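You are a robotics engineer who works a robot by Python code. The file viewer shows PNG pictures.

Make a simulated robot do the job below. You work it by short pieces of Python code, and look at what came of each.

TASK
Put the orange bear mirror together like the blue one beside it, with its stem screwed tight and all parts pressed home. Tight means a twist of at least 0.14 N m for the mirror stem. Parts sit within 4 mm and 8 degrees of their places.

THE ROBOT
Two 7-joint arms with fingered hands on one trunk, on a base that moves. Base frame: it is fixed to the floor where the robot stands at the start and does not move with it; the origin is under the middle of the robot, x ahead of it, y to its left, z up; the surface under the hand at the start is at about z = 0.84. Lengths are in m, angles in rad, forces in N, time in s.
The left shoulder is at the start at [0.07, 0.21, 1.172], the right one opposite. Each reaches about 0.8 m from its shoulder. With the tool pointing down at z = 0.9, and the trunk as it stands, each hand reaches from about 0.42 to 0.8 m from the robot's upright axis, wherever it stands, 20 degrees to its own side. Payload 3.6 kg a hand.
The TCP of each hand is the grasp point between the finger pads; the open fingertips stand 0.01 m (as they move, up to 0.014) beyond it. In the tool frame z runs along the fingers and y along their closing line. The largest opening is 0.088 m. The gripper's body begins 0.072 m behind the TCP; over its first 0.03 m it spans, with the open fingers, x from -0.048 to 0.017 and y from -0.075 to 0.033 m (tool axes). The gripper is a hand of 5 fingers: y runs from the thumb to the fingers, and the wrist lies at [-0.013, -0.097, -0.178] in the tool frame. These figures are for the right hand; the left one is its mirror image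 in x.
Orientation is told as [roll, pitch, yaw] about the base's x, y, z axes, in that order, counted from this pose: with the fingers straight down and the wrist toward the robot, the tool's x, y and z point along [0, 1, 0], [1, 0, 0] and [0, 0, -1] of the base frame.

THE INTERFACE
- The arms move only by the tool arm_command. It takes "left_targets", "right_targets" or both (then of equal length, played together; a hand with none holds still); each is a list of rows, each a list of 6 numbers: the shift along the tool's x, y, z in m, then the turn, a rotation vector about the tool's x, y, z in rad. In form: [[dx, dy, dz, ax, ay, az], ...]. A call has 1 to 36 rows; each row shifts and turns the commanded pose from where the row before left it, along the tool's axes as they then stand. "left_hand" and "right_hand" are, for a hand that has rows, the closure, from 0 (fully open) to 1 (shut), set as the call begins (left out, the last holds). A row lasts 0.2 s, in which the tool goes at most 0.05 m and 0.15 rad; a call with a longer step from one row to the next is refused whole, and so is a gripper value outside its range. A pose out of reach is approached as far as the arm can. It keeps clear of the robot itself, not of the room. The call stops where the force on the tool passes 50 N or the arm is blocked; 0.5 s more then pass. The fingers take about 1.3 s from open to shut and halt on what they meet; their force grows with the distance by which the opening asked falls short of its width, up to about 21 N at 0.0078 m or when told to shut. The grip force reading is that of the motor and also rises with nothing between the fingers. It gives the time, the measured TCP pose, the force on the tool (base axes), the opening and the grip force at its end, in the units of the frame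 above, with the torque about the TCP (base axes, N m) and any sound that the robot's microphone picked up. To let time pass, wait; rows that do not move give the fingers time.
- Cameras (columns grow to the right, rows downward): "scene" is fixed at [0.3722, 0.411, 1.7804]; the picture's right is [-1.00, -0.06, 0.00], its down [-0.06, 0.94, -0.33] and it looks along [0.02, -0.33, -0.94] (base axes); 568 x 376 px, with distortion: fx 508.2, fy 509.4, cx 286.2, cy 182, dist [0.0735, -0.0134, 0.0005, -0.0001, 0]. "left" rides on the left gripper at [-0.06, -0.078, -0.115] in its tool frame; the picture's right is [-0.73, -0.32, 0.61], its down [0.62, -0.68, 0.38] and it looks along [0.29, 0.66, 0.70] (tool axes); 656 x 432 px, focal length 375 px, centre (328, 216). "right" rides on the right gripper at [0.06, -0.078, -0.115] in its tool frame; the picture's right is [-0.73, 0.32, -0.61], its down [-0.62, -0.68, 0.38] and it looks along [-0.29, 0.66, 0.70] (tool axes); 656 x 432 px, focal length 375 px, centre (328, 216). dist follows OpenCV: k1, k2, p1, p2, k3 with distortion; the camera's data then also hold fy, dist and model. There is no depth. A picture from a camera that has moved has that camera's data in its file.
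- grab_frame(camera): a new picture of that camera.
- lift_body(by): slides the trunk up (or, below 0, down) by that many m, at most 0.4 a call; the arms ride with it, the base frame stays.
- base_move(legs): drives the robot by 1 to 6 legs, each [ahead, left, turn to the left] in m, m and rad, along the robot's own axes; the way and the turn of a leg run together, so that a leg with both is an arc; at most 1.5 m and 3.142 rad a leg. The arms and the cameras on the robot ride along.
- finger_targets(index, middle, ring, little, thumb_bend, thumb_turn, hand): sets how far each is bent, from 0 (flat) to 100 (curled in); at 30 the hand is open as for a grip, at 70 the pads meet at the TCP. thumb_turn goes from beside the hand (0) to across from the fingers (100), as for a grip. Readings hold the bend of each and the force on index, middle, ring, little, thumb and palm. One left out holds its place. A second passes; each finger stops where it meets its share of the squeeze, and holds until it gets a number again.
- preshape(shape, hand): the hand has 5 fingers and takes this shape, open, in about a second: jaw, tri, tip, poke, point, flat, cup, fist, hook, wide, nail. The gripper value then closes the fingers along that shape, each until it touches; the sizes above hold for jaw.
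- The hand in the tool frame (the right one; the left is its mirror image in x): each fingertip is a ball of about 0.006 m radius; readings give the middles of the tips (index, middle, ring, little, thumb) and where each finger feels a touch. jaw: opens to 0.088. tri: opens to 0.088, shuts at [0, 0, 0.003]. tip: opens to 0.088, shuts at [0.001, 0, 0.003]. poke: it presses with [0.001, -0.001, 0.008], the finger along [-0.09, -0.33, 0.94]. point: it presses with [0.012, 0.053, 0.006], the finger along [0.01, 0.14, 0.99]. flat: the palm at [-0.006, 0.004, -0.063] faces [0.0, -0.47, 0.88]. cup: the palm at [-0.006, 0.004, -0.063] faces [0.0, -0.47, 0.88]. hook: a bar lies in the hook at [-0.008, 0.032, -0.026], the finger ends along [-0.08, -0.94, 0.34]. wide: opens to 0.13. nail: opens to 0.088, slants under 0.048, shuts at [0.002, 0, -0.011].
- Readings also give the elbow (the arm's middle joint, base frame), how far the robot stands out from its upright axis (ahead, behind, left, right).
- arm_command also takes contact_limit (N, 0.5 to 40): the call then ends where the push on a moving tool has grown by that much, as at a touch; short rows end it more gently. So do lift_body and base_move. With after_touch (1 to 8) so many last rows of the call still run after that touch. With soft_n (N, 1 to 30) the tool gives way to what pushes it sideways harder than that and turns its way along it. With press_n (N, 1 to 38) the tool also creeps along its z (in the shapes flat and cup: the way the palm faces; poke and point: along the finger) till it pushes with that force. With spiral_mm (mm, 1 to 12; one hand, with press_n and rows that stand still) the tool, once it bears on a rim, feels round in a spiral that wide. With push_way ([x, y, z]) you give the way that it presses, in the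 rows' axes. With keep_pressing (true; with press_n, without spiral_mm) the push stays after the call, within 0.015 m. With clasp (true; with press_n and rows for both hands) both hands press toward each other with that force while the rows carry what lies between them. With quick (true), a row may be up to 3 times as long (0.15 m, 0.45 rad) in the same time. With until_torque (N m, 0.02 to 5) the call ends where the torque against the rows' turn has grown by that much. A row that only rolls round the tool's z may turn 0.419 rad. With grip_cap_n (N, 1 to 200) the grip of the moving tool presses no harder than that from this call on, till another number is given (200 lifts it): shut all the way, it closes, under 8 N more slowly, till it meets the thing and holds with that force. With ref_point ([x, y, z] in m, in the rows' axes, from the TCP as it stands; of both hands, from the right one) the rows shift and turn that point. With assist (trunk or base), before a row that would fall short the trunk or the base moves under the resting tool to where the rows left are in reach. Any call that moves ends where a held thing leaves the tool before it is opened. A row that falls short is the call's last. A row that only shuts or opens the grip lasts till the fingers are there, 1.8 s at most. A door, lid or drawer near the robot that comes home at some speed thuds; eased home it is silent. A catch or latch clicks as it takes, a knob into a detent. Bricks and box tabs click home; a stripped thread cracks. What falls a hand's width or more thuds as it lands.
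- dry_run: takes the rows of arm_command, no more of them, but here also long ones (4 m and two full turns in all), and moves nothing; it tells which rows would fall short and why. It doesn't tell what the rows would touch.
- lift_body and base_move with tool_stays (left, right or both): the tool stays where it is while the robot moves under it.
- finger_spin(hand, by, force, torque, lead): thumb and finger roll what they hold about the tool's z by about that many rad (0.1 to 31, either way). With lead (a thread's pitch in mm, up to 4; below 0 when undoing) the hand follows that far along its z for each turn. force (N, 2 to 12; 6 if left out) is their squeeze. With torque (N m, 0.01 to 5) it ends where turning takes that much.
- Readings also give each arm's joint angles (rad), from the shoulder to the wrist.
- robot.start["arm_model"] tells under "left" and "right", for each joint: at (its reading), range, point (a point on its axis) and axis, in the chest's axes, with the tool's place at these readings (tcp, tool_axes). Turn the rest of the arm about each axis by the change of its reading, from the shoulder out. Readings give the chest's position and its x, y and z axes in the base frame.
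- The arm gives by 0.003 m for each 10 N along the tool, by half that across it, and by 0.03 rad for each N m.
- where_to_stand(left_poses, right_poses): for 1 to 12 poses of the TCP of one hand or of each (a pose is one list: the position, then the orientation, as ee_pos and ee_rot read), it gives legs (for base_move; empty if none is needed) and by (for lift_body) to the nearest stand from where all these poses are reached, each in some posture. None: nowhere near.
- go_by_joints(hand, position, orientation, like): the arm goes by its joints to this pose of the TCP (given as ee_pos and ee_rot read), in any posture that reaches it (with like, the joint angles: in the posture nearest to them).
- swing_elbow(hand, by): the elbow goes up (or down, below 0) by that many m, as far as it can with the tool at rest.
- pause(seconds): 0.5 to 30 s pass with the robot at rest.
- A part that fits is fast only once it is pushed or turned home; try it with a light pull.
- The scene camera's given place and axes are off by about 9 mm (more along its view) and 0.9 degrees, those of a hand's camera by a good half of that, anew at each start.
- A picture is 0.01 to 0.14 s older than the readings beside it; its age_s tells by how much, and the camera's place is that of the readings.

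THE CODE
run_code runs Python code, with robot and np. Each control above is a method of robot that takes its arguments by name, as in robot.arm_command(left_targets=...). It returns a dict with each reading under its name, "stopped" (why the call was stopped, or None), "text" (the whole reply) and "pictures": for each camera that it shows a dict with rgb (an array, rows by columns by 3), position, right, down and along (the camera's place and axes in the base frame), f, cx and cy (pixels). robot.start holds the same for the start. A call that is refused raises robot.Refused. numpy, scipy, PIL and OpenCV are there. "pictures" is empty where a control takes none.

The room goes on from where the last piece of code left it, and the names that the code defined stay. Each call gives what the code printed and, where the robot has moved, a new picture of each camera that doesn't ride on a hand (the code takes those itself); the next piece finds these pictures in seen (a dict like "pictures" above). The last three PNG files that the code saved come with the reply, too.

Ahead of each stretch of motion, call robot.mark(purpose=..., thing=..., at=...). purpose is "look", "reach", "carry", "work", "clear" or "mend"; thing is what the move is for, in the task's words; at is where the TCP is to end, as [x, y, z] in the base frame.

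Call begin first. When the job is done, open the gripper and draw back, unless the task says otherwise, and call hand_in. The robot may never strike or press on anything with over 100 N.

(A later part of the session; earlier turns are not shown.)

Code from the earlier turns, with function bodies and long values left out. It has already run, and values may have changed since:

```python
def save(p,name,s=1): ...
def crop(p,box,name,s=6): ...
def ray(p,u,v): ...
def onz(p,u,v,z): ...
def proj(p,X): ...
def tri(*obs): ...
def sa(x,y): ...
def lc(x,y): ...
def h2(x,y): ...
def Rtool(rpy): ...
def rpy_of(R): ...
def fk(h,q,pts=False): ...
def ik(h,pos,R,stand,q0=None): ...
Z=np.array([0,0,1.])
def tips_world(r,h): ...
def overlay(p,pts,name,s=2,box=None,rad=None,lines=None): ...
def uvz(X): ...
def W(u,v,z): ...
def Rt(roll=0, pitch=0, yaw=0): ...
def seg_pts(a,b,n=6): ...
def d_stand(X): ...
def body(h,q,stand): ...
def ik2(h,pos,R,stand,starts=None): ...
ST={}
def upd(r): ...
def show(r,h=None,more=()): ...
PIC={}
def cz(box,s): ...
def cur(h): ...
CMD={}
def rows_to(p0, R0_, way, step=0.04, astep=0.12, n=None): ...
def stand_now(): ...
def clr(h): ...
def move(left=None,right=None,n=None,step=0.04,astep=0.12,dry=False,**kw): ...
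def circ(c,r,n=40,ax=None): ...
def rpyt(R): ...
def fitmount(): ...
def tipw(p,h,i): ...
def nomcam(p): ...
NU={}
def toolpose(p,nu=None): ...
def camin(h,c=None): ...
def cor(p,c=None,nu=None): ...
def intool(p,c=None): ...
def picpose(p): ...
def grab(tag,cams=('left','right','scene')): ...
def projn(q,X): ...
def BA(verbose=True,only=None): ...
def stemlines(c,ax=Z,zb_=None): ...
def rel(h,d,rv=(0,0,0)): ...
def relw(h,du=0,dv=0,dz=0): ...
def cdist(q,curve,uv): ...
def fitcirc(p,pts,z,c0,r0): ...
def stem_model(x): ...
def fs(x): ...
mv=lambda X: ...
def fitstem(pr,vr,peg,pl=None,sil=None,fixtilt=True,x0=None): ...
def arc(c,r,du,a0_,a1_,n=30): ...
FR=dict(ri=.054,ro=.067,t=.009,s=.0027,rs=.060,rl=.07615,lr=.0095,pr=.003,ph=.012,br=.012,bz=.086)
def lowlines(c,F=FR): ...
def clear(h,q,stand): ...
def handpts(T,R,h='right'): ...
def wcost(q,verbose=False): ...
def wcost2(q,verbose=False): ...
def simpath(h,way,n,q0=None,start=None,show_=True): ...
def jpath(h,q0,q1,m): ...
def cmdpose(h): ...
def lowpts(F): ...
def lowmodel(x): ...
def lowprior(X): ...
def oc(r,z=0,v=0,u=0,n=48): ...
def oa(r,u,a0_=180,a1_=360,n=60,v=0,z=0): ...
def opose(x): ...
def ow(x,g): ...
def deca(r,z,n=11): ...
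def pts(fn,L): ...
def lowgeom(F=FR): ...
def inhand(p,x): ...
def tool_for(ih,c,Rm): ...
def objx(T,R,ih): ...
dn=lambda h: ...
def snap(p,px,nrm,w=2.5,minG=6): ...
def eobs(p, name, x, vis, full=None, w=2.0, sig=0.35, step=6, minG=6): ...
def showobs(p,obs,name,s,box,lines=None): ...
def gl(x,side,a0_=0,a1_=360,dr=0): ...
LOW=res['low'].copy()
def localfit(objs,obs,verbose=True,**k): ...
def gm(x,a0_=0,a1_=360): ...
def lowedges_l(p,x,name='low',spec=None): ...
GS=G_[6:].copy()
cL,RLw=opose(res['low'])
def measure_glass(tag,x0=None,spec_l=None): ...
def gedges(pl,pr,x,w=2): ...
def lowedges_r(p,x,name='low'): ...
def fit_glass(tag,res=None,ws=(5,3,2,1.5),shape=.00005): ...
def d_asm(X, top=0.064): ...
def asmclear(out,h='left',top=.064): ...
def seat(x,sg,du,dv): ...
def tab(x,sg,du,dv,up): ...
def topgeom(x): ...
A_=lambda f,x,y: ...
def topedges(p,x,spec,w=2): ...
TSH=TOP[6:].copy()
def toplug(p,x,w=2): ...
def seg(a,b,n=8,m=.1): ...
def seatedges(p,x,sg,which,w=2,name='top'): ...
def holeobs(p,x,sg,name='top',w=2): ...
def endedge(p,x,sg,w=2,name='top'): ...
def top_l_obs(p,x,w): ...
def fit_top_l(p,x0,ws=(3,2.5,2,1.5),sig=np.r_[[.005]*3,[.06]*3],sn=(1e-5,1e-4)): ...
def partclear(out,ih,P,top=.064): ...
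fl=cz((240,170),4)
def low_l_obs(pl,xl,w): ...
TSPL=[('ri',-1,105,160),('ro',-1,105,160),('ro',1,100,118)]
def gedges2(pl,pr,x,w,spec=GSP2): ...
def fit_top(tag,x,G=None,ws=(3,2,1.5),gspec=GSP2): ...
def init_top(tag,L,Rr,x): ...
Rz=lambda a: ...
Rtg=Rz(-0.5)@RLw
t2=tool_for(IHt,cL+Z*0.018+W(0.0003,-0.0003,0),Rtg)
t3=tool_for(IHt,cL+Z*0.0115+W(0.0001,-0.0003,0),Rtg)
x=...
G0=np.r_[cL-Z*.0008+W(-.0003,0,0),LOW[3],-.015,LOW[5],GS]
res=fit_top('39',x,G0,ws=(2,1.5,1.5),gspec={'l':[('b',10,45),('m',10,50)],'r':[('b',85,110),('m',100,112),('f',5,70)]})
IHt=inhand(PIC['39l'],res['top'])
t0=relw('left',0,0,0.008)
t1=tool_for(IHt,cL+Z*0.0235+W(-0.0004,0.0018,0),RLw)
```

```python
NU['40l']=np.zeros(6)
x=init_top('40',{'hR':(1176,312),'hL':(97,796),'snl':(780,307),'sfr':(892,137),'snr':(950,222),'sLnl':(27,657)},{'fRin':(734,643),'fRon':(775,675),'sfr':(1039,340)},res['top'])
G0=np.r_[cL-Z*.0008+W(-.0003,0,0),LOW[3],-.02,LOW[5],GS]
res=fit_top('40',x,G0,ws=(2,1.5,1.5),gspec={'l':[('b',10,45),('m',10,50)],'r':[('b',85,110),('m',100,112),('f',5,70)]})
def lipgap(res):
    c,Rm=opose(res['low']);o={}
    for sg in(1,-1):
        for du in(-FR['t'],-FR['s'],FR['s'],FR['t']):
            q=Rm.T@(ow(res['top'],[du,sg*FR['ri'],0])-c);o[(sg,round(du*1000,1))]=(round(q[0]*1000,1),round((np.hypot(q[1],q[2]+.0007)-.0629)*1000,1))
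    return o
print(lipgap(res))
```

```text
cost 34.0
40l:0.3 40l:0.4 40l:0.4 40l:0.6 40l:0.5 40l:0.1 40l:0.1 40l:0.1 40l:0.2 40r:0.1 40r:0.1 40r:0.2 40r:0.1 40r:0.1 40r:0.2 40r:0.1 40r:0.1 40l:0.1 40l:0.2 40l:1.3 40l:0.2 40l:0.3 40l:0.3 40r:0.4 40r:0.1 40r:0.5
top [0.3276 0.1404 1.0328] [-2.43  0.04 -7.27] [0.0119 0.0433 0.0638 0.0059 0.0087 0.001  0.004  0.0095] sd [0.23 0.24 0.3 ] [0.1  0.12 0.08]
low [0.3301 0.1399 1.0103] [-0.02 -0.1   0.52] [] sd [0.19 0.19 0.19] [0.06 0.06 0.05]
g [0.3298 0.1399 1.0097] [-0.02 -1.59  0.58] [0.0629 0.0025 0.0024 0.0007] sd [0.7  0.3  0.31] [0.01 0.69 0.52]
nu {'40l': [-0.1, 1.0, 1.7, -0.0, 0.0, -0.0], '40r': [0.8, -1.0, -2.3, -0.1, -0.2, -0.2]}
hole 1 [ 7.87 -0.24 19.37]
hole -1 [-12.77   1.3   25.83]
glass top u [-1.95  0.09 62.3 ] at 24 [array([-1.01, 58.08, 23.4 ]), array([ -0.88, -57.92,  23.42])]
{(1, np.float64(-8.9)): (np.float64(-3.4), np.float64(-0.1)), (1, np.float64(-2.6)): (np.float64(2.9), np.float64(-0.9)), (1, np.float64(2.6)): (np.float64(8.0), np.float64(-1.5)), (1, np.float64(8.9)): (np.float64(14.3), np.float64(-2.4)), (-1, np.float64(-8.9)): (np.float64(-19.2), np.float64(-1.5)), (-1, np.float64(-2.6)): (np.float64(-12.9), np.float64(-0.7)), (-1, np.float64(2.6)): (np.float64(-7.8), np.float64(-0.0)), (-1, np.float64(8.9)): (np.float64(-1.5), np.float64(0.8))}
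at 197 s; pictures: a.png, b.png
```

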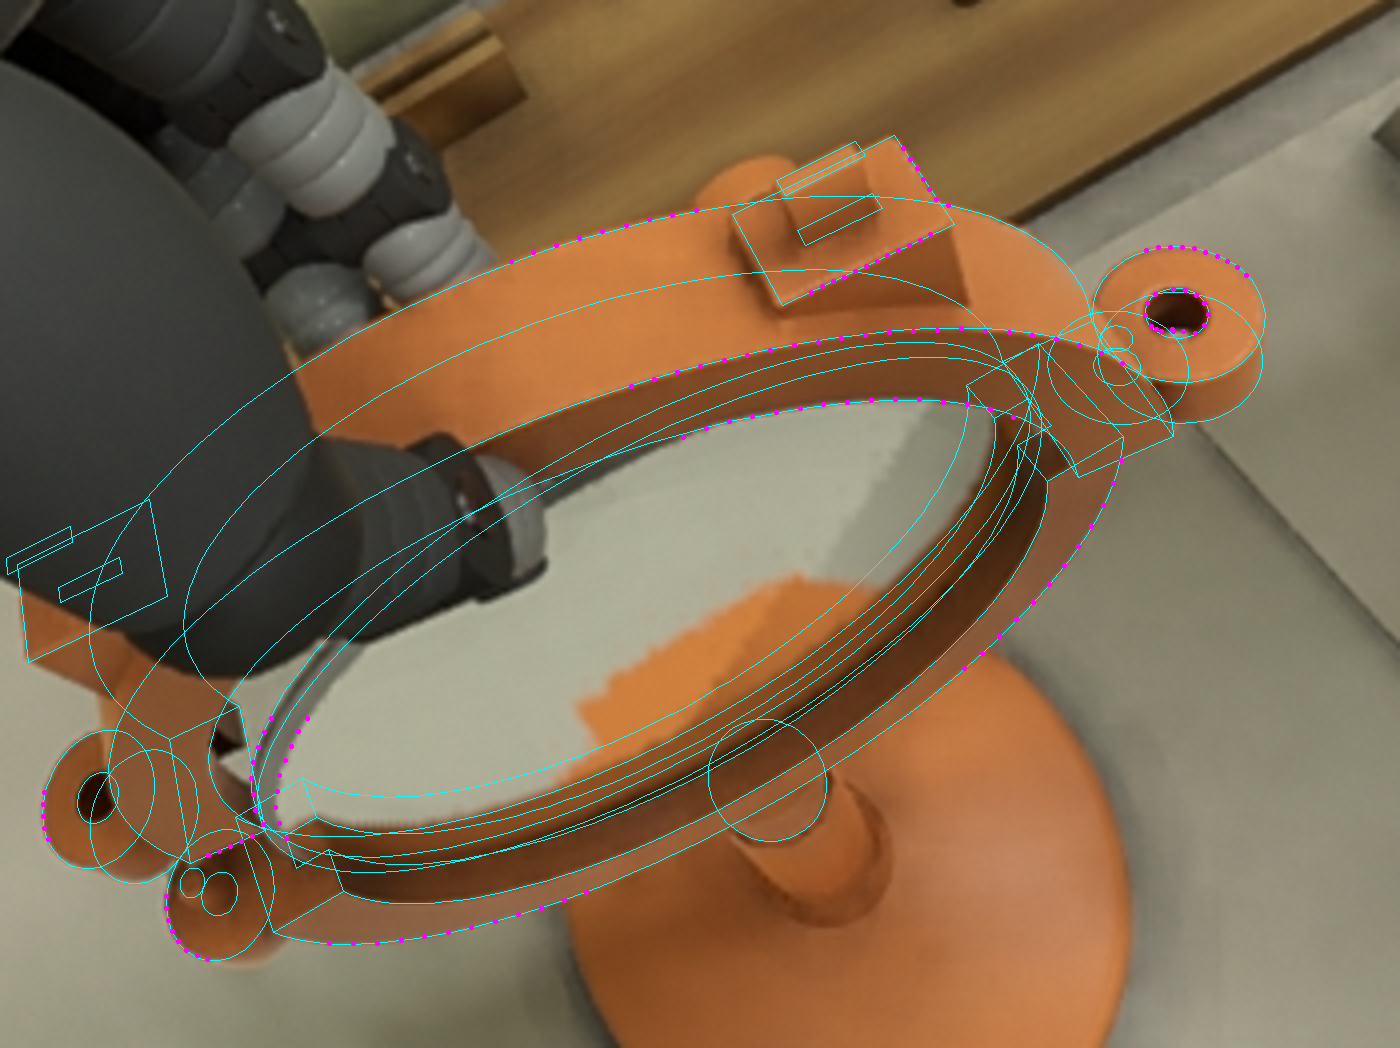

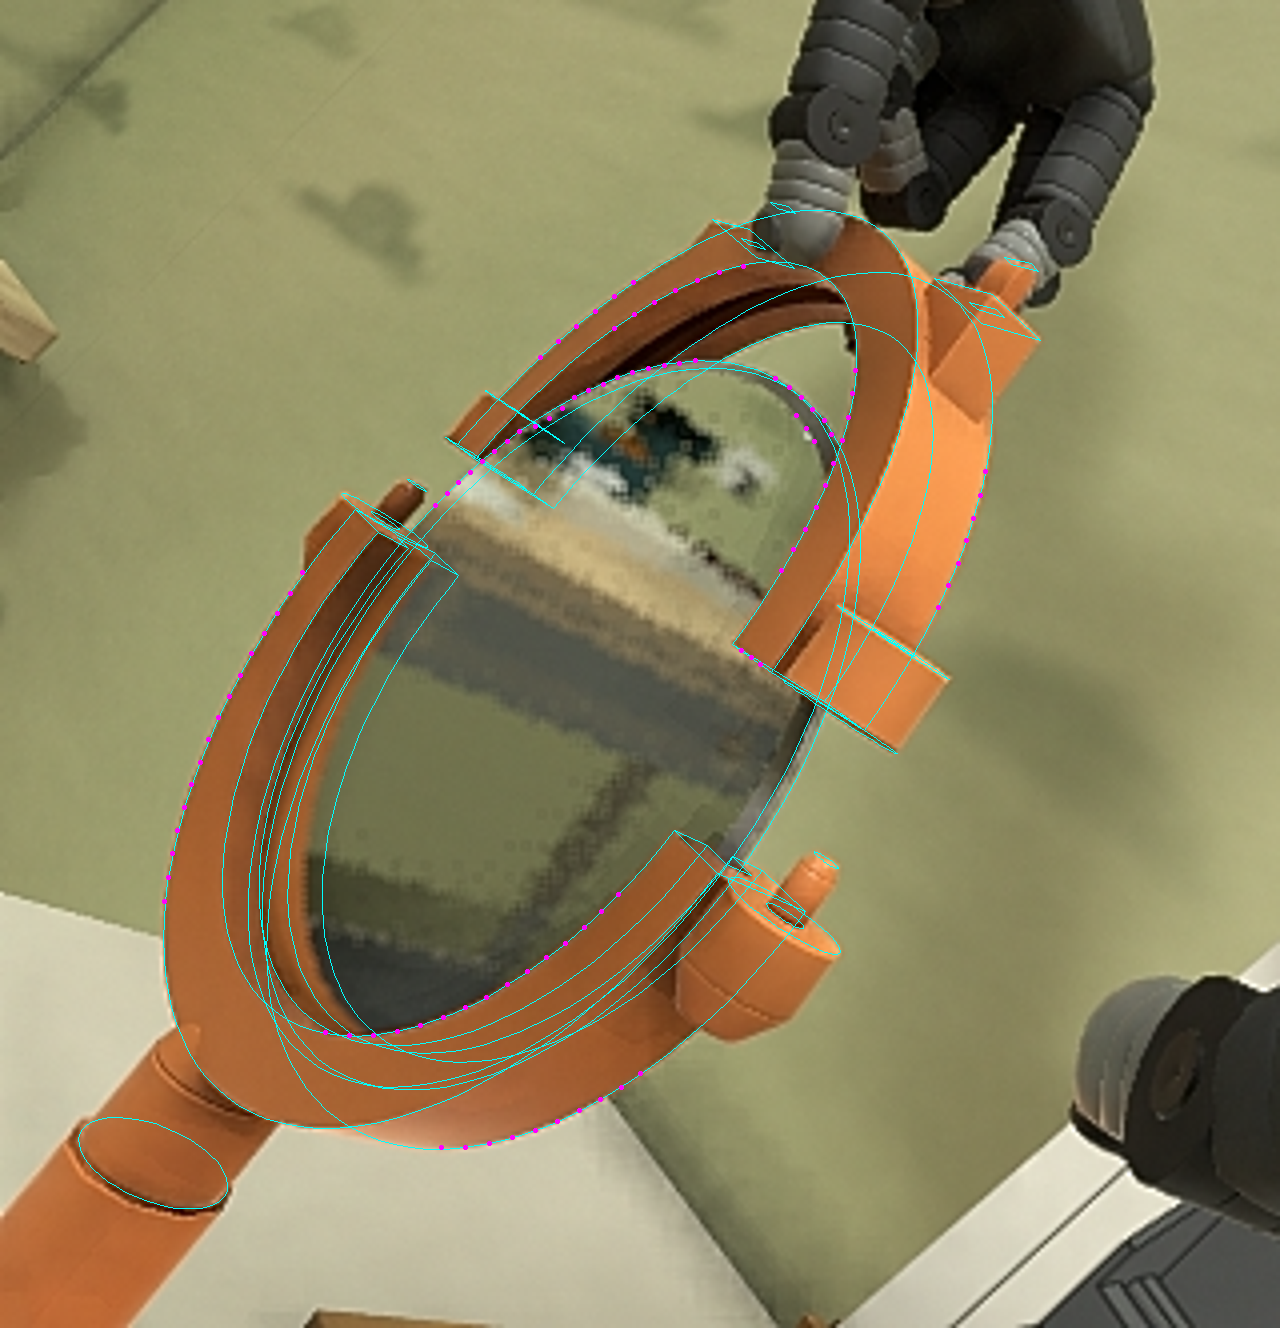

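```python
IHt=inhand(PIC['40l'],res['top']);CMD['left']=toolpose(PIC['40l'])
t0=relw('left',0,0,0.006)
t1=tool_for(IHt,cL+Z*0.0275+W(-0.0009,0,0),RLw)
print(uvz(t1[0]),rpyt(t1[1]))
r=move(left=[t0,t1],n=[1,3])
grab('41',('left','right'));NU['41r']=NU['40r'].copy()
crop(PIC['41l'],(240,170,590,432),'a.png',4);crop(PIC['41r'],(0,100,320,432),'b.png',4)
print(ST['left_fingertips'],ST['left_bend'])
```

```text
[0.3312 0.1415 1.104 ] [-13.7   -0.05   5.73]
t 198.1 stopped: None
left uvz [0.3314 0.1405 1.1025] rpy [-13.4  -0.2   5.9] F [0.0, 0.3, -0.5] M [-0.01, 0.01, -0.03] gap 0.0102 grip 15.3 ff [7.7, 6.6, 0.1, 0.1, 14.3, 0.0] q [2.386, 0.354, -2.079, 2.452, 1.316, -1.243, 2.571]
  > left_touch: [[-0.0068, 0.0062, 0.003], [0.0074, 0.0063, 0.0025], -, -, [-0.0009, -0.0115, 0.0026]]
  > left joints allow a turn about the tool's z of: [0.175, -1.745]
[[-0.0069, 0.0099, 0.0028], [0.0067, 0.0094, 0.0032], [0.022, -0.0037, -0.0551], [0.0311, -0.0048, -0.0599], [-0.0007, -0.0149, 0.0036]] [66.0, 67.0, 100.0, 100.0, 62.0, 100.0]
at 198 s; pictures: scene, a.png, b.png
```

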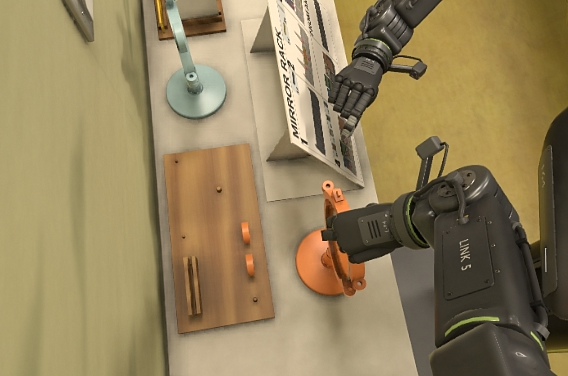

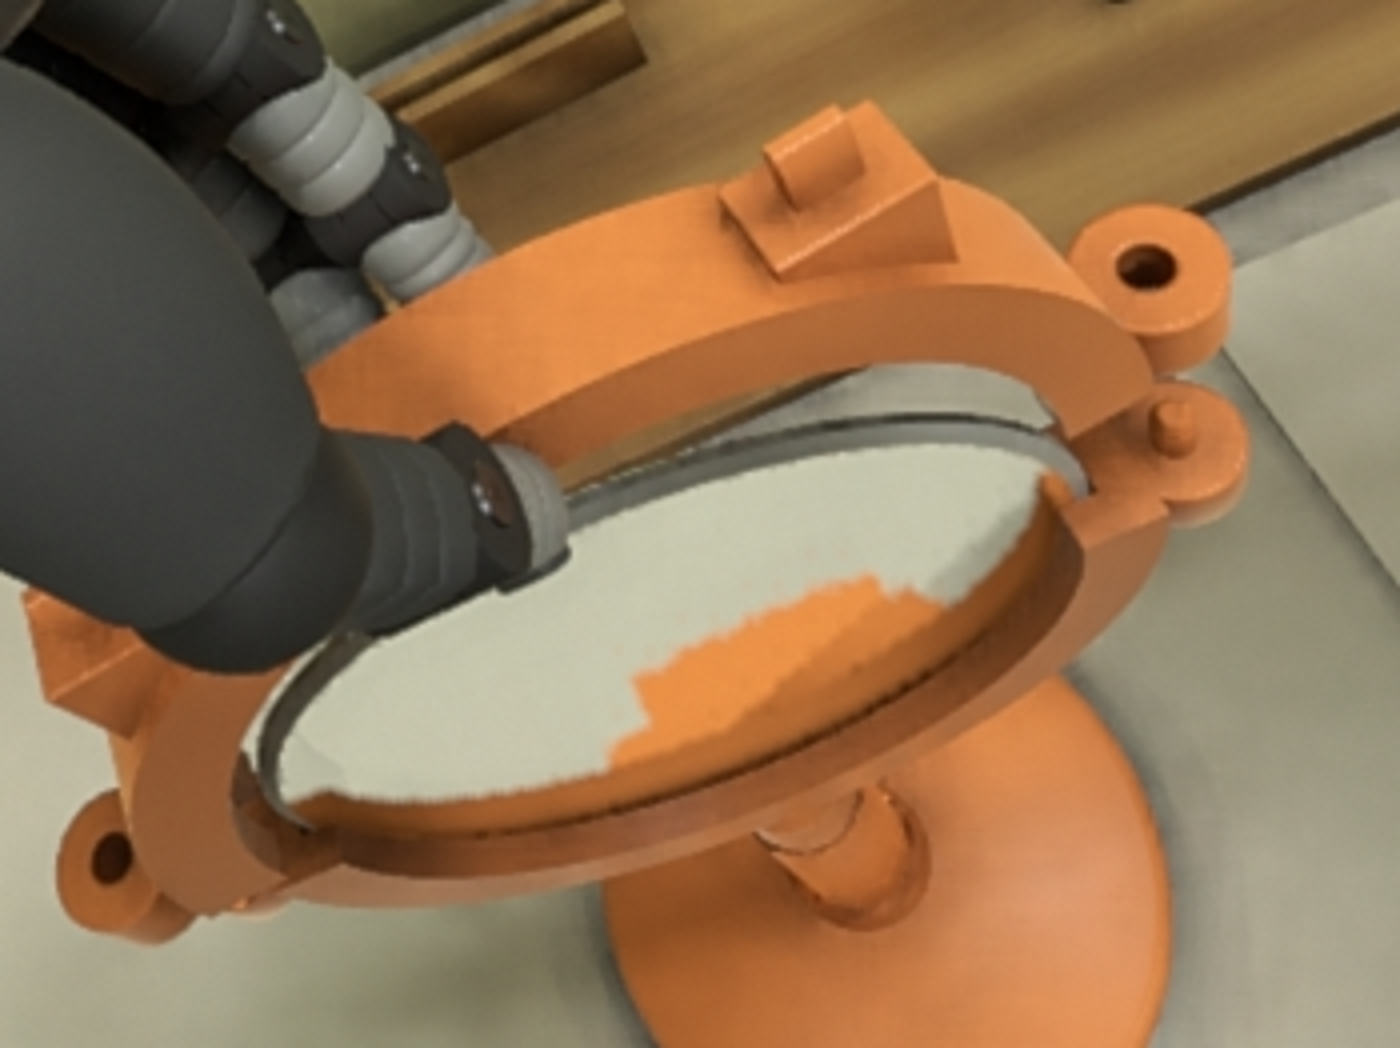

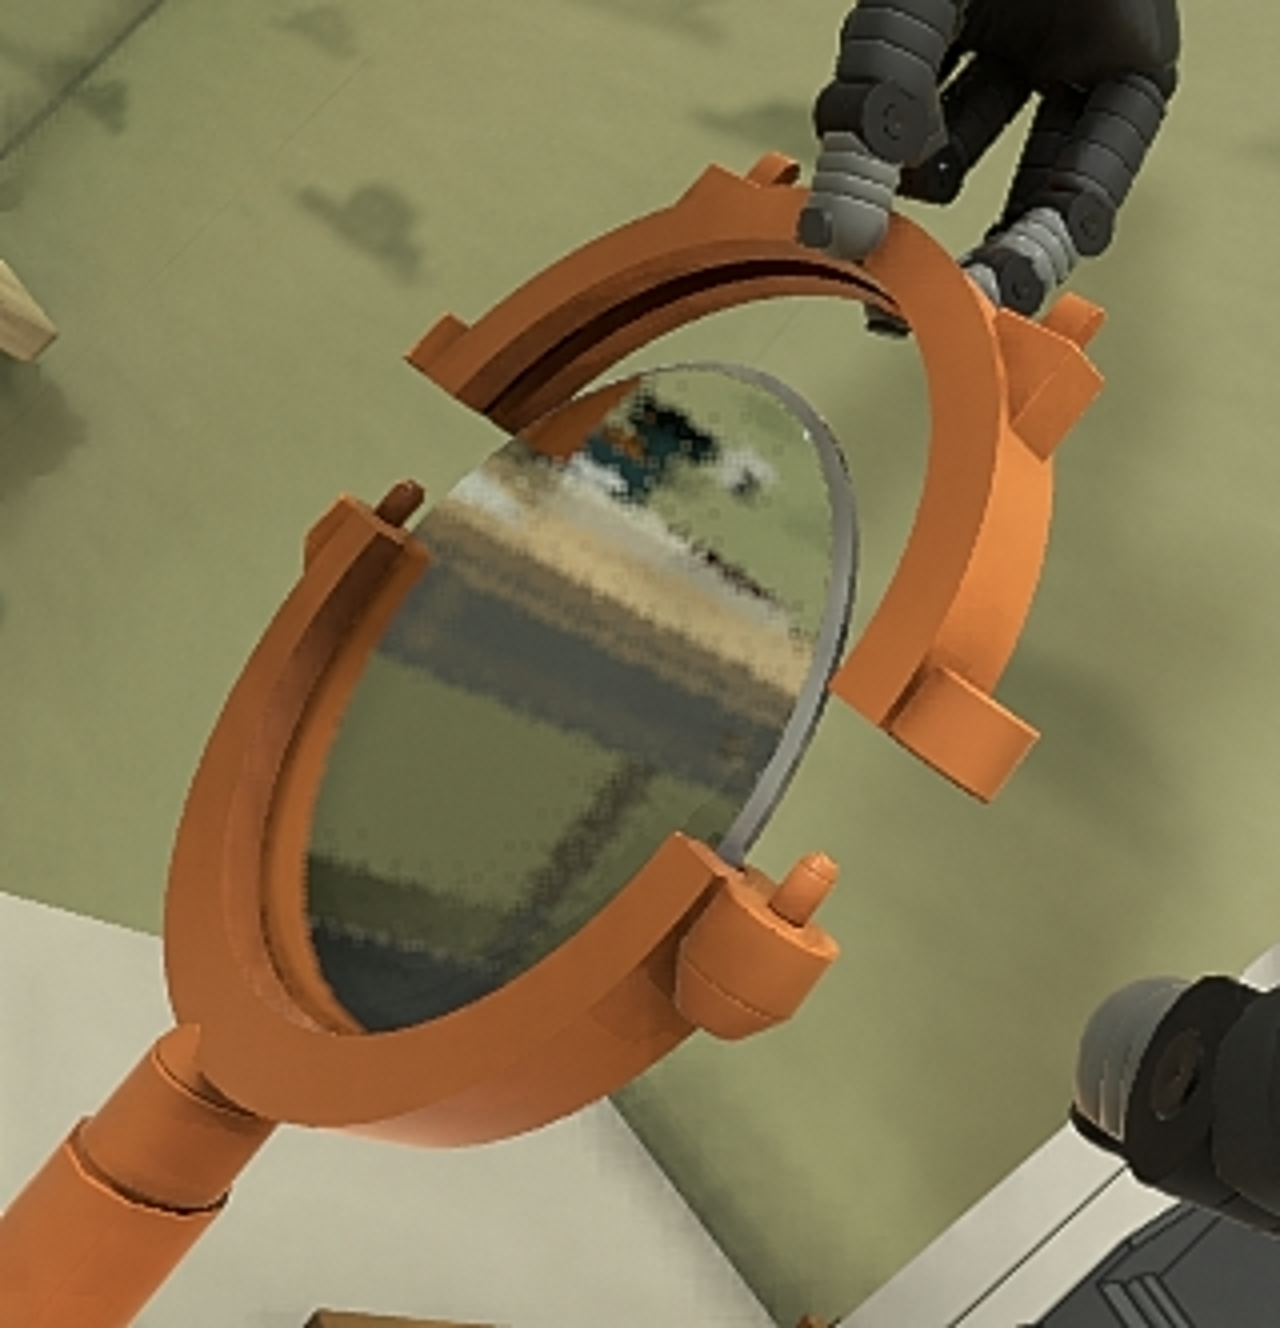

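```python
import cv2
def blob(p,c,rad=22,thr=None):
    im=p['rgb'].astype(float);x0,y0=int(c[0]-rad),int(c[1]-rad);s=im[max(0,y0):y0+2*rad,x0:x0+2*rad]
    m=((s[...,0]<85)&(s[...,1]<45)&(s[...,0]>1.35*s[...,1])).astype(np.uint8)
    n,lab,st,ce=cv2.connectedComponentsWithStats(m)
    ok=[i for i in range(1,n) if 25<st[i,4]<260]
    if not ok: return None
    i=min(ok,key=lambda i:np.hypot(*(ce[i]-rad)));return ce[i]+[x0,max(0,y0)]
hr0,hl0=np.array(fl(1147,266)),np.array(fl(112,857))
for t in ['33','34','35','36','37','38','39','40','41']:
    print(t,PIC[t+'l']['st']['time'],blob(PIC[t+'l'],hr0,26),blob(PIC[t+'l'],hl0,26))
for k in range(4):
    r=robot.pause(seconds=0.6);upd(r);grab('41p%d'%k,('left',));p=PIC['41p%dl'%k]
    print(r['time'],blob(p,hr0,26),blob(p,hl0,26),r['left_finger forces'],r['left_fingertips'][0],r['left_fingertips'][1],r['left_fingertips'][4])
```

```text
33 184.4 [521.33 230.57] [268.37078652 386.62921348]
34 185.6 [520.38842975 233.90909091] [265.65853659 386.47560976]
35 189.1 [540.21782178 238.53465347] [270.5        365.13235294]
36 190.4 [529.43956044 228.87912088] [273.32352941 383.80392157]
37 191.6 [523.85416667 226.78125   ] [272.89719626 390.18691589]
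38 193.2 [515.6627907  225.90697674] [271.55963303 399.33944954]
39 195.2 [517.06603774 235.9245283 ] [260.88392857 385.08035714]
40 196.7 [534.11650485 247.59223301] [263.21686747 368.86746988]
41 198.1 [527.12790698 237.15116279] [267.56862745 384.06862745]
198.7 [527.09574468 236.87234043] [267.55769231 384.14423077] [7.8, 6.7, 0.0, 0.0, 14.5, 0.1] [-0.0069, 0.0099, 0.0028] [0.0067, 0.0094, 0.0032] [-0.0007, -0.0149, 0.0036]
199.3 [527.03125    236.80208333] [267.55769231 384.14423077] [7.8, 6.5, 0.0, 0.0, 14.4, 0.1] [-0.0069, 0.0099, 0.0028] [0.0067, 0.0094, 0.0032] [-0.0007, -0.0149, 0.0036]
199.9 [528.8627451  240.24509804] [265.75757576 379.06060606] [6.7, 7.5, 0.0, 0.1, 14.2, 0.0] [-0.0069, 0.0099, 0.0028] [0.0067, 0.0094, 0.0032] [0.0004, -0.0143, 0.0029]
200.5 [529.12903226 240.30107527] [265.84536082 379.01030928] [6.7, 7.5, 0.1, 0.0, 14.3, 0.1] [-0.0069, 0.0099, 0.0028] [0.0067, 0.0094, 0.0032] [0.0004, -0.0143, 0.0029]
at 201 s; pictures: scene
```

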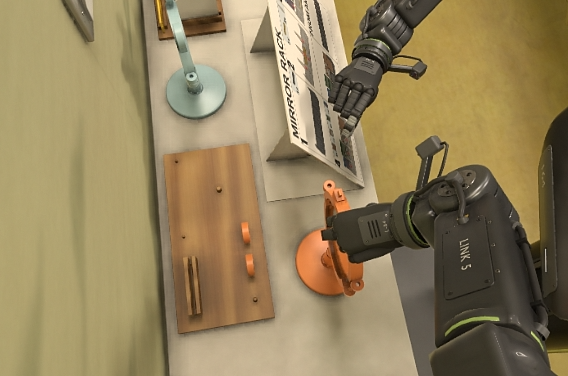

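```python
TSPR=[('ro',-1,18,42),('ri',-1,35,80),('ri',-1,130,170),('ro',1,143,165)]
def auto_top(tag,ih):
    pl,pr=PIC[tag+'l'],PIC[tag+'r'];NU[pr['tag']]=NU['37r'].copy();NU[pl['tag']]=np.zeros(6)
    T,R=toolpose(pl);x0=np.r_[objx(T,R,ih),TSH]
    gp=ow(x0,[0,0,.0638])
    ob=[]
    for sg,s_ in((-1,.5),(1,1.2)):
        c=projn(cor(pl),ow(x0,[0,sg*FR['rl'],x0[6]]))[0];b=blob(pl,c,26)
        if b is not None: ob.append((pl,'top',np.array([0,sg*FR['rl'],x0[6]]),b,s_))
    ex=lambda d:(ow(d['top'],[0,0,.0638])-gp)/.0008
    rr,_,_=localfit({'top':(x0,np.r_[[.02]*3,.04,.04,.15,[1e-5]*8])},ob,extra=ex,sn=(1e-6,1e-6),verbose=False);x=rr['top']
    for w in(4,3,2):
        oe=ob+topedges(pl,x,TSPL,w)+seatedges(pl,x,-1,[((1,-1),(-1,-1)),((-1,-1),(-1,1))],w)+eobs(pl,'top',x,oc(FR['lr'],x[6],FR['rl'])[8:17],oc(FR['lr'],x[6],FR['rl']),w=w,step=3)
        rr,_,_=localfit({'top':(x,np.r_[[.02]*3,[.04]*3,[1e-5]*8])},oe,extra=lambda d:(ow(d['top'],[0,0,.0638])-gp)/.002,sn=(1e-6,1e-6),verbose=False);x=rr['top']
    ih2=inhand(pl,x)
    # place of the left camera from the lower half, then both pictures
    for w in(5,3,2):
        rr,_,_=localfit({'low':(LOW,np.r_[[.0001]*3,[.0005]*3])},low_l_obs(pl,LOW,w),sn=(.0015,.002),verbose=False,nu0={pl['tag']:np.zeros(6)})
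    x=np.r_[objx(*toolpose(pl),ih2),TSH]
    return fit_top(tag,x,None,ws=(3,2,1.5))
grab('42',('left','right'))
res=auto_top('42',IHt);print(lipgap(res))
```

```text
cost 23.1
42l:0.6 42l:0.2 42l:0.4 42l:0.4 42l:0.1 42l:0.2 42l:0.1 42l:0.1 42l:0.2 42r:0.1 42r:0.1 42r:0.1 42r:0.1 42r:0.1 42r:0.1 42r:0.2 42r:0.2 42l:0.2 42l:0.2 42l:0.3 42l:0.7
top [0.329  0.1385 1.0376] [0.17 0.07 4.53] [0.0119 0.0433 0.0638 0.0059 0.0087 0.001  0.004  0.0095] sd [0.23 0.24 0.33] [0.12 0.12 0.09]
low [0.3301 0.1399 1.0103] [-0.01 -0.1   0.52] [] sd [0.2 0.2 0.2] [0.06 0.06 0.05]
nu {'42l': [-0.9, -0.5, 1.1, -0.1, -0.0, -0.0], '42r': [0.9, -1.1, -2.3, -0.1, -0.1, -0.2]}
hole 1 [-6.41 -1.58 27.59]
hole -1 [ 4.27 -1.2  27.08]
{(1, np.float64(-8.9)): (np.float64(-14.1), np.float64(-0.2)), (1, np.float64(-2.6)): (np.float64(-7.7), np.float64(0.2)), (1, np.float64(2.6)): (np.float64(-2.6), np.float64(0.5)), (1, np.float64(8.9)): (np.float64(3.8), np.float64(0.9)), (-1, np.float64(-8.9)): (np.float64(-5.9), np.float64(3.2)), (-1, np.float64(-2.6)): (np.float64(0.4), np.float64(2.8)), (-1, np.float64(2.6)): (np.float64(5.6), np.float64(2.5)), (-1, np.float64(8.9)): (np.float64(11.9), np.float64(2.1))}
at 201 s; pictures: a.png, b.png
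```

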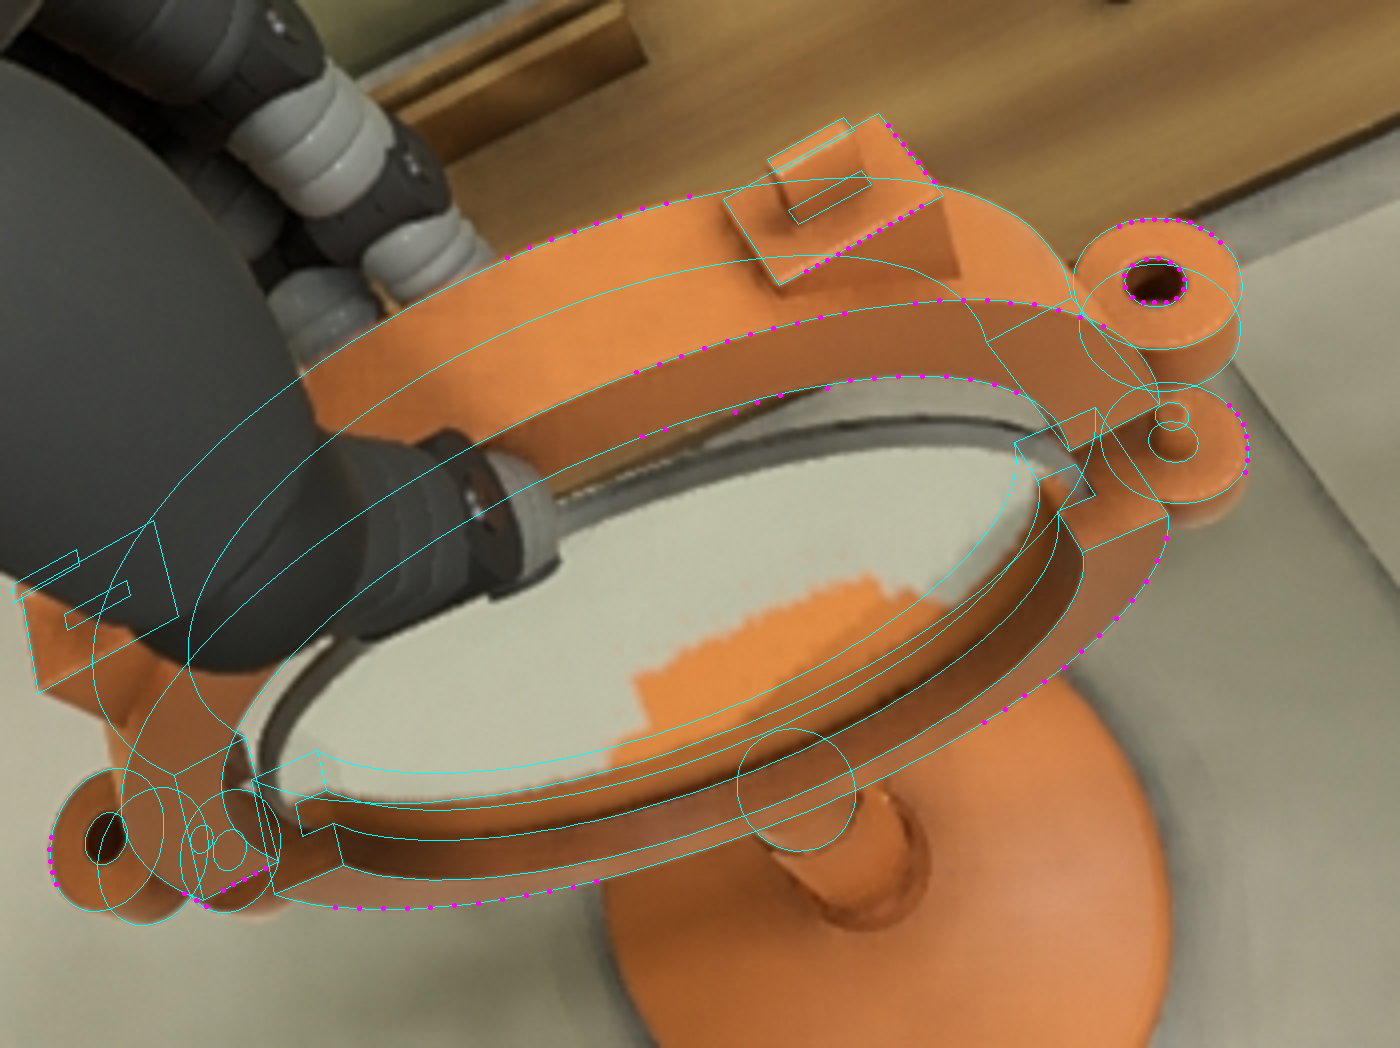

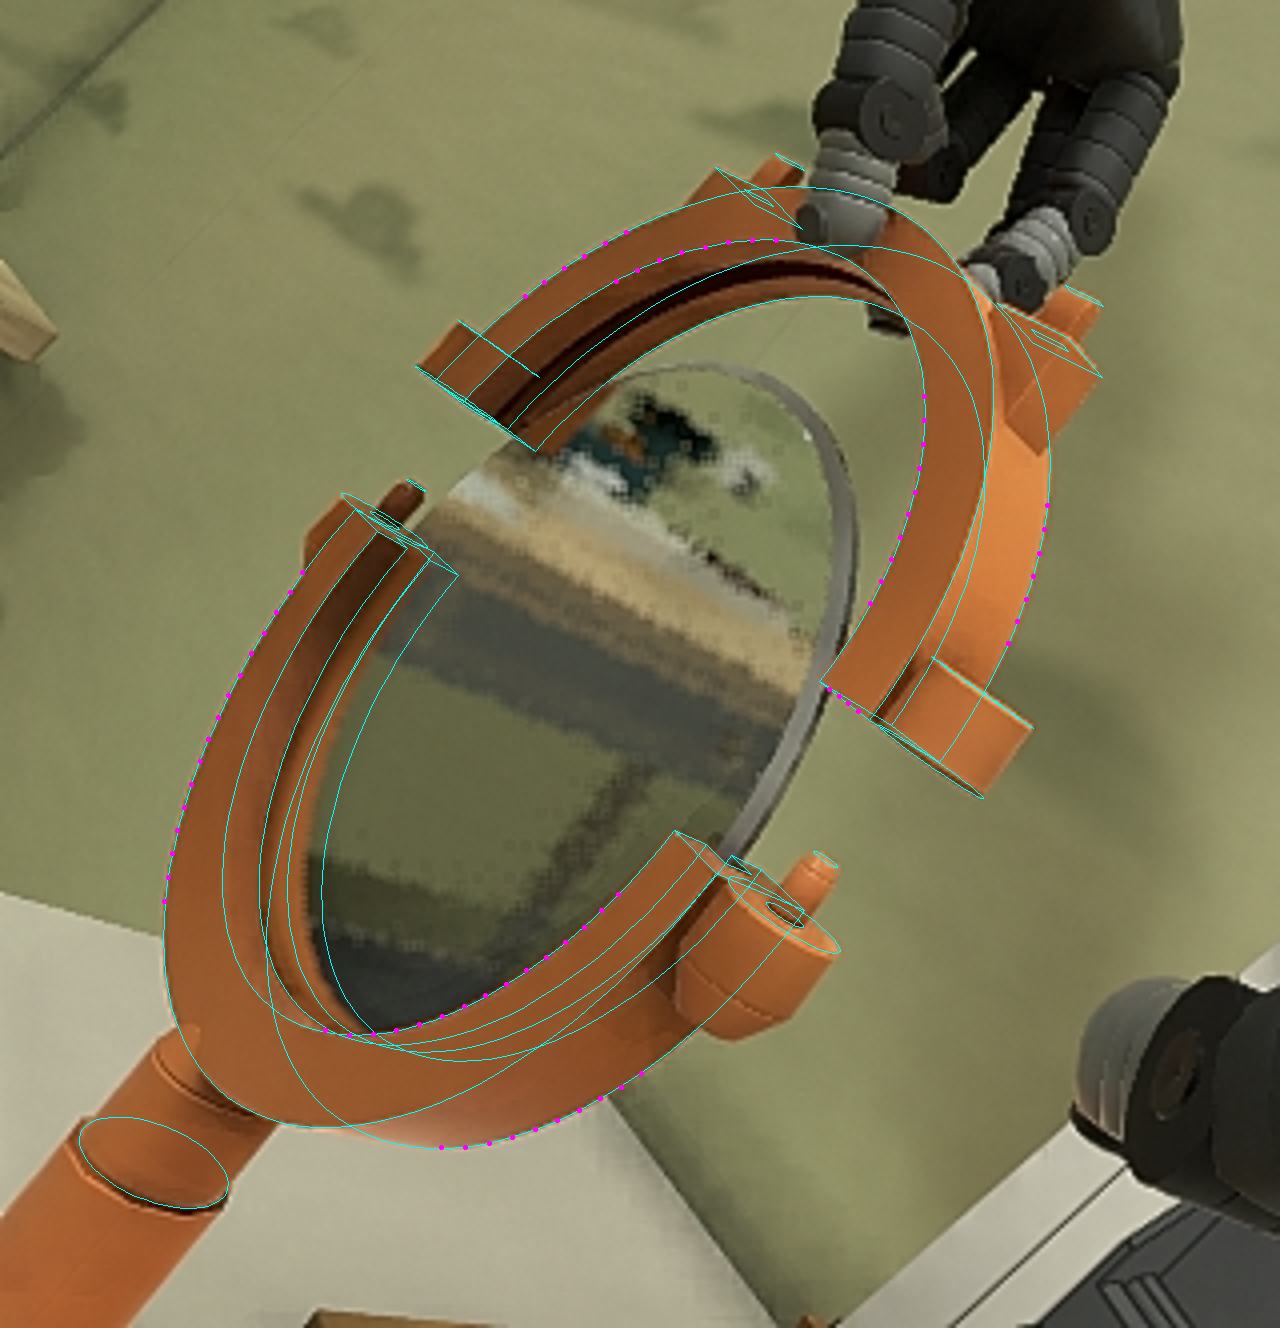

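```python
IHt=inhand(PIC['42l'],res['top']);CMD['left']=toolpose(PIC['42l'])
ts=[tool_for(IHt,cL+Z*h+W(du,0,0),RLw) for h,du in((.0268,-.0008),(.0238,-.0008),(.019,-.0007),(.0142,-.0005))]
robot.mark(purpose="carry",thing="top frame half",at=list(map(float,tool_for(IHt,cL,RLw)[0])))
r=move(left=ts,n=[1,1,1,1],contact_limit=3)
grab('43',('left','right'))
res=auto_top('43',IHt);print(lipgap(res))
```

```text
t 202.0 stopped: None
left uvz [0.3316 0.1412 1.0922] rpy [-13.8  -0.5   2. ] F [-0.6, 0.4, -0.6] M [0.02, 0.01, 0.0] gap 0.0093 grip 15.5 ff [7.2, 6.9, 0.1, 0.1, 14.1, 0.0] q [2.365, 0.37, -2.117, 2.475, 1.229, -1.204, 2.555]
  > left_touch: [[-0.008, 0.0057, 0.0027], [0.0069, 0.0067, 0.0032], -, -, [-0.0013, -0.0121, 0.003]]
  > left joints allow a turn about the tool's z of: [0.175, -1.92]
cost 24.5
43l:0.2 43l:0.3 43l:0.4 43l:0.4 43l:0.1 43l:0.2 43l:0.2 43l:0.1 43l:0.1 43r:0.1 43r:0.2 43r:0.1 43r:0.2 43r:0.1 43r:0.2 43r:0.2 43r:0.1 43l:0.2 43l:0.2 43l:0.6 43l:0.6
top [0.3298 0.1387 1.0251] [-0.1  -0.22  1.22] [0.0119 0.0433 0.0638 0.0059 0.0087 0.001  0.004  0.0095] sd [0.23 0.24 0.3 ] [0.1  0.13 0.09]
low [0.3301 0.1398 1.0103] [-0.04 -0.1   0.54] [] sd [0.2 0.2 0.2] [0.06 0.06 0.05]
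nu {'43l': [-0.4, 2.0, 0.6, 0.1, 0.1, -0.1], '43r': [0.7, -0.9, -2.4, -0.1, -0.3, -0.2]}
hole 1 [-1.16 -1.18 14.68]
hole -1 [ 0.65 -1.17 14.84]
{(1, np.float64(-8.9)): (np.float64(-9.9), np.float64(-4.0)), (1, np.float64(-2.6)): (np.float64(-3.5), np.float64(-4.0)), (1, np.float64(2.6)): (np.float64(1.6), np.float64(-3.9)), (1, np.float64(8.9)): (np.float64(8.0), np.float64(-3.8)), (-1, np.float64(-8.9)): (np.float64(-8.5), np.float64(-1.5)), (-1, np.float64(-2.6)): (np.float64(-2.1), np.float64(-1.6)), (-1, np.float64(2.6)): (np.float64(3.0), np.float64(-1.6)), (-1, np.float64(8.9)): (np.float64(9.4), np.float64(-1.7))}
at 202 s; pictures: scene, a.png, b.png
```

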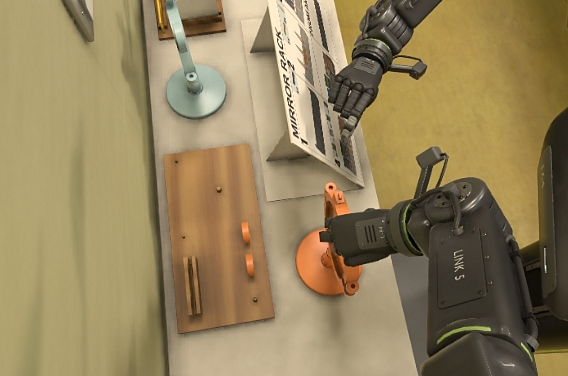

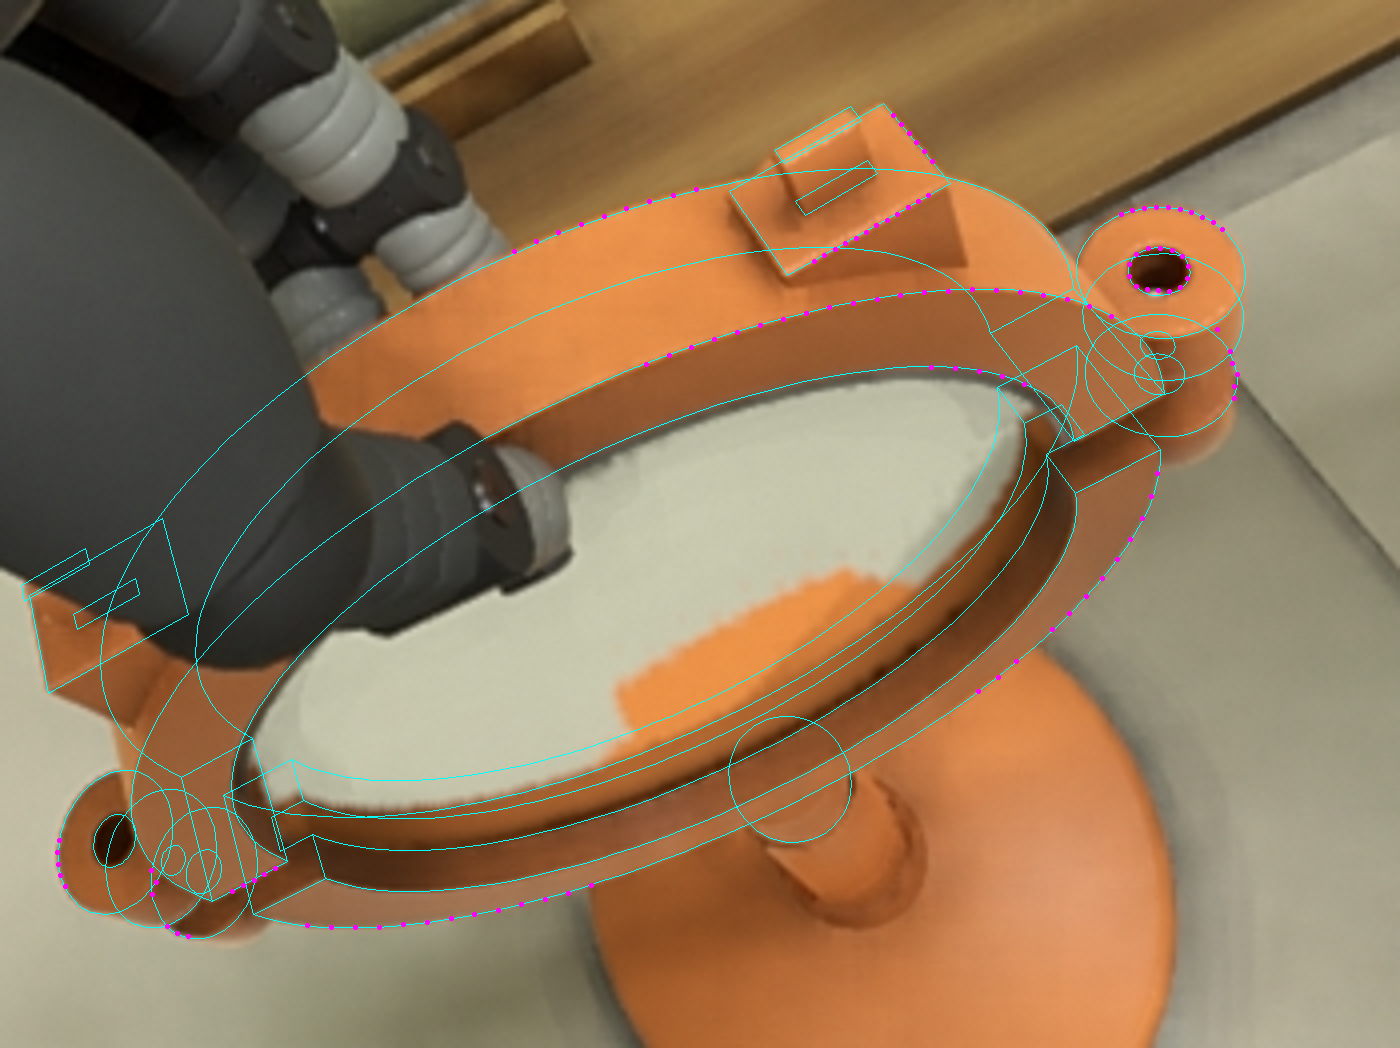

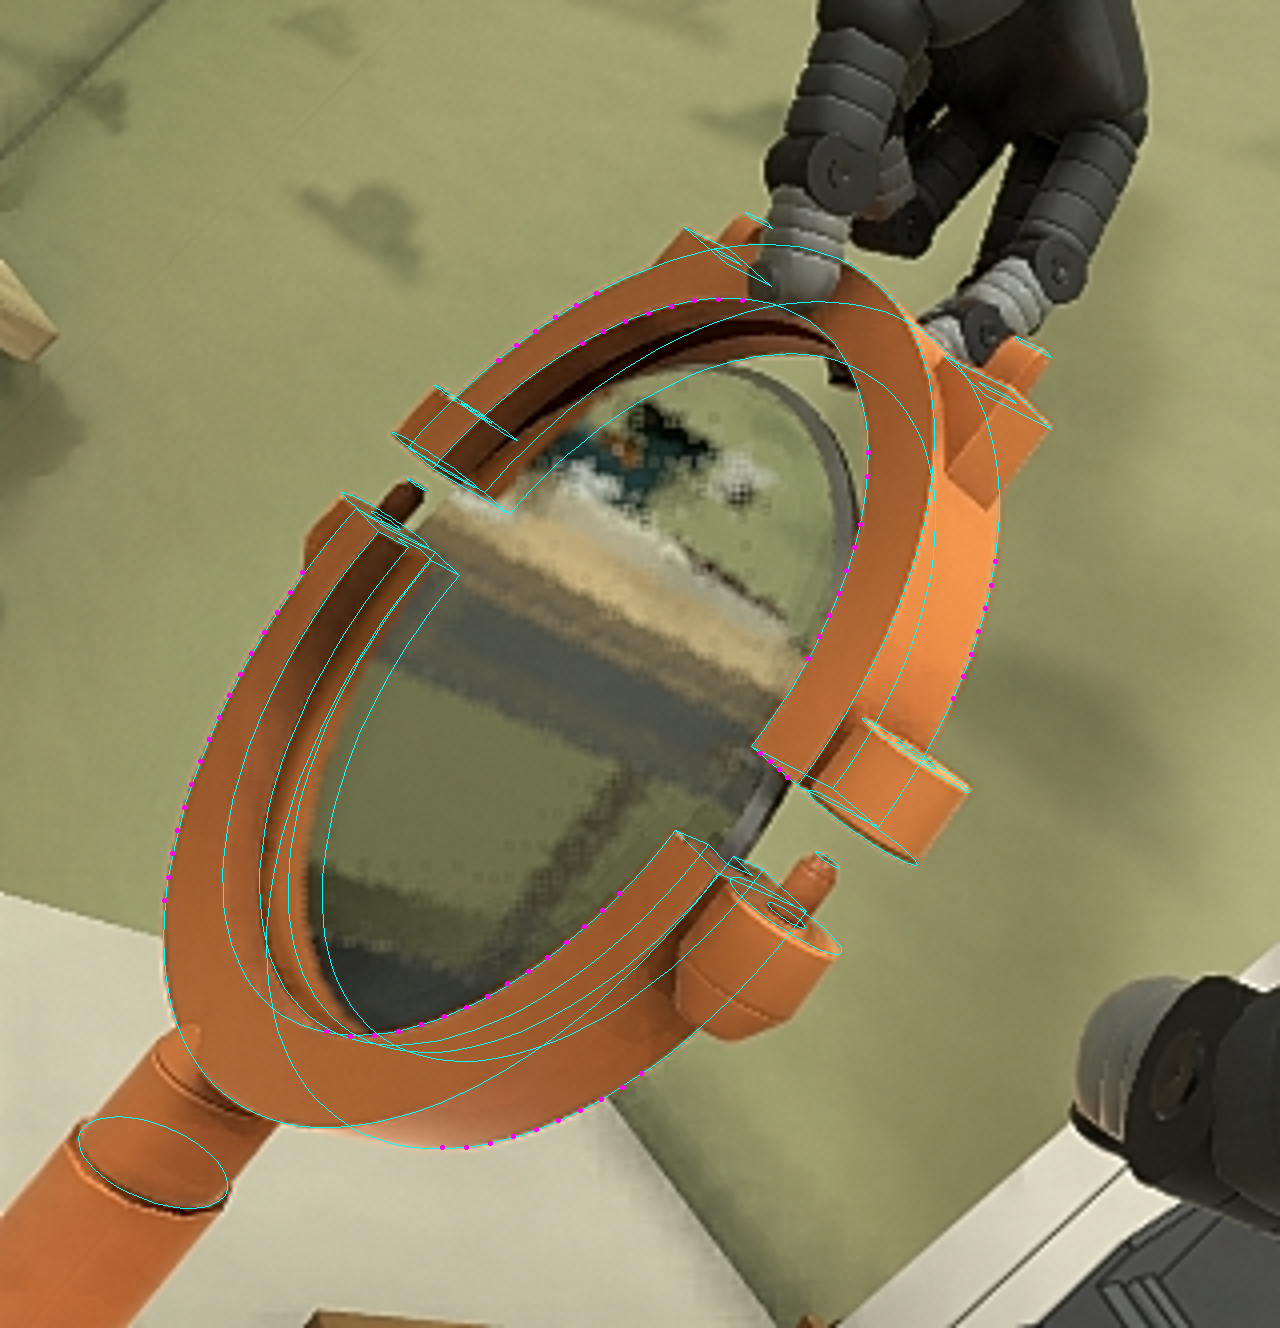

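```python
IHt=inhand(PIC['43l'],res['top']);CMD['left']=toolpose(PIC['43l'])
ts=[tool_for(IHt,cL+Z*h+W(du,0,0),RLw) for h,du in((.012,-.0001),(.008,0),(.004,0),(-.001,0))]
r=move(left=ts,n=[1,1,1,2],contact_limit=4)
grab('44',('left','right'))
crop(PIC['44l'],(240,170,590,432),'a.png',4);crop(PIC['44r'],(0,100,320,432),'b.png',4)
```

```text
t 203.4 stopped: None
left uvz [0.3313 0.1414 1.0757] rpy [-13.7  -0.3   1.1] F [0.9, -0.1, 2.3] M [0.01, -0.03, 0.01] gap 0.0094 grip 14.6 ff [7.4, 7.3, 0.0, 0.0, 14.2, 0.1] q [2.323, 0.356, -2.142, 2.485, 1.161, -1.21, 2.587]
  > left_touch: [[-0.0079, 0.0062, 0.0034], [0.0067, 0.0061, 0.0035], -, -, [-0.0015, -0.0121, 0.0032]]
  > left joints allow a turn about the tool's z of: [0.0, -1.92]
at 203 s; pictures: scene, a.png, b.png
```

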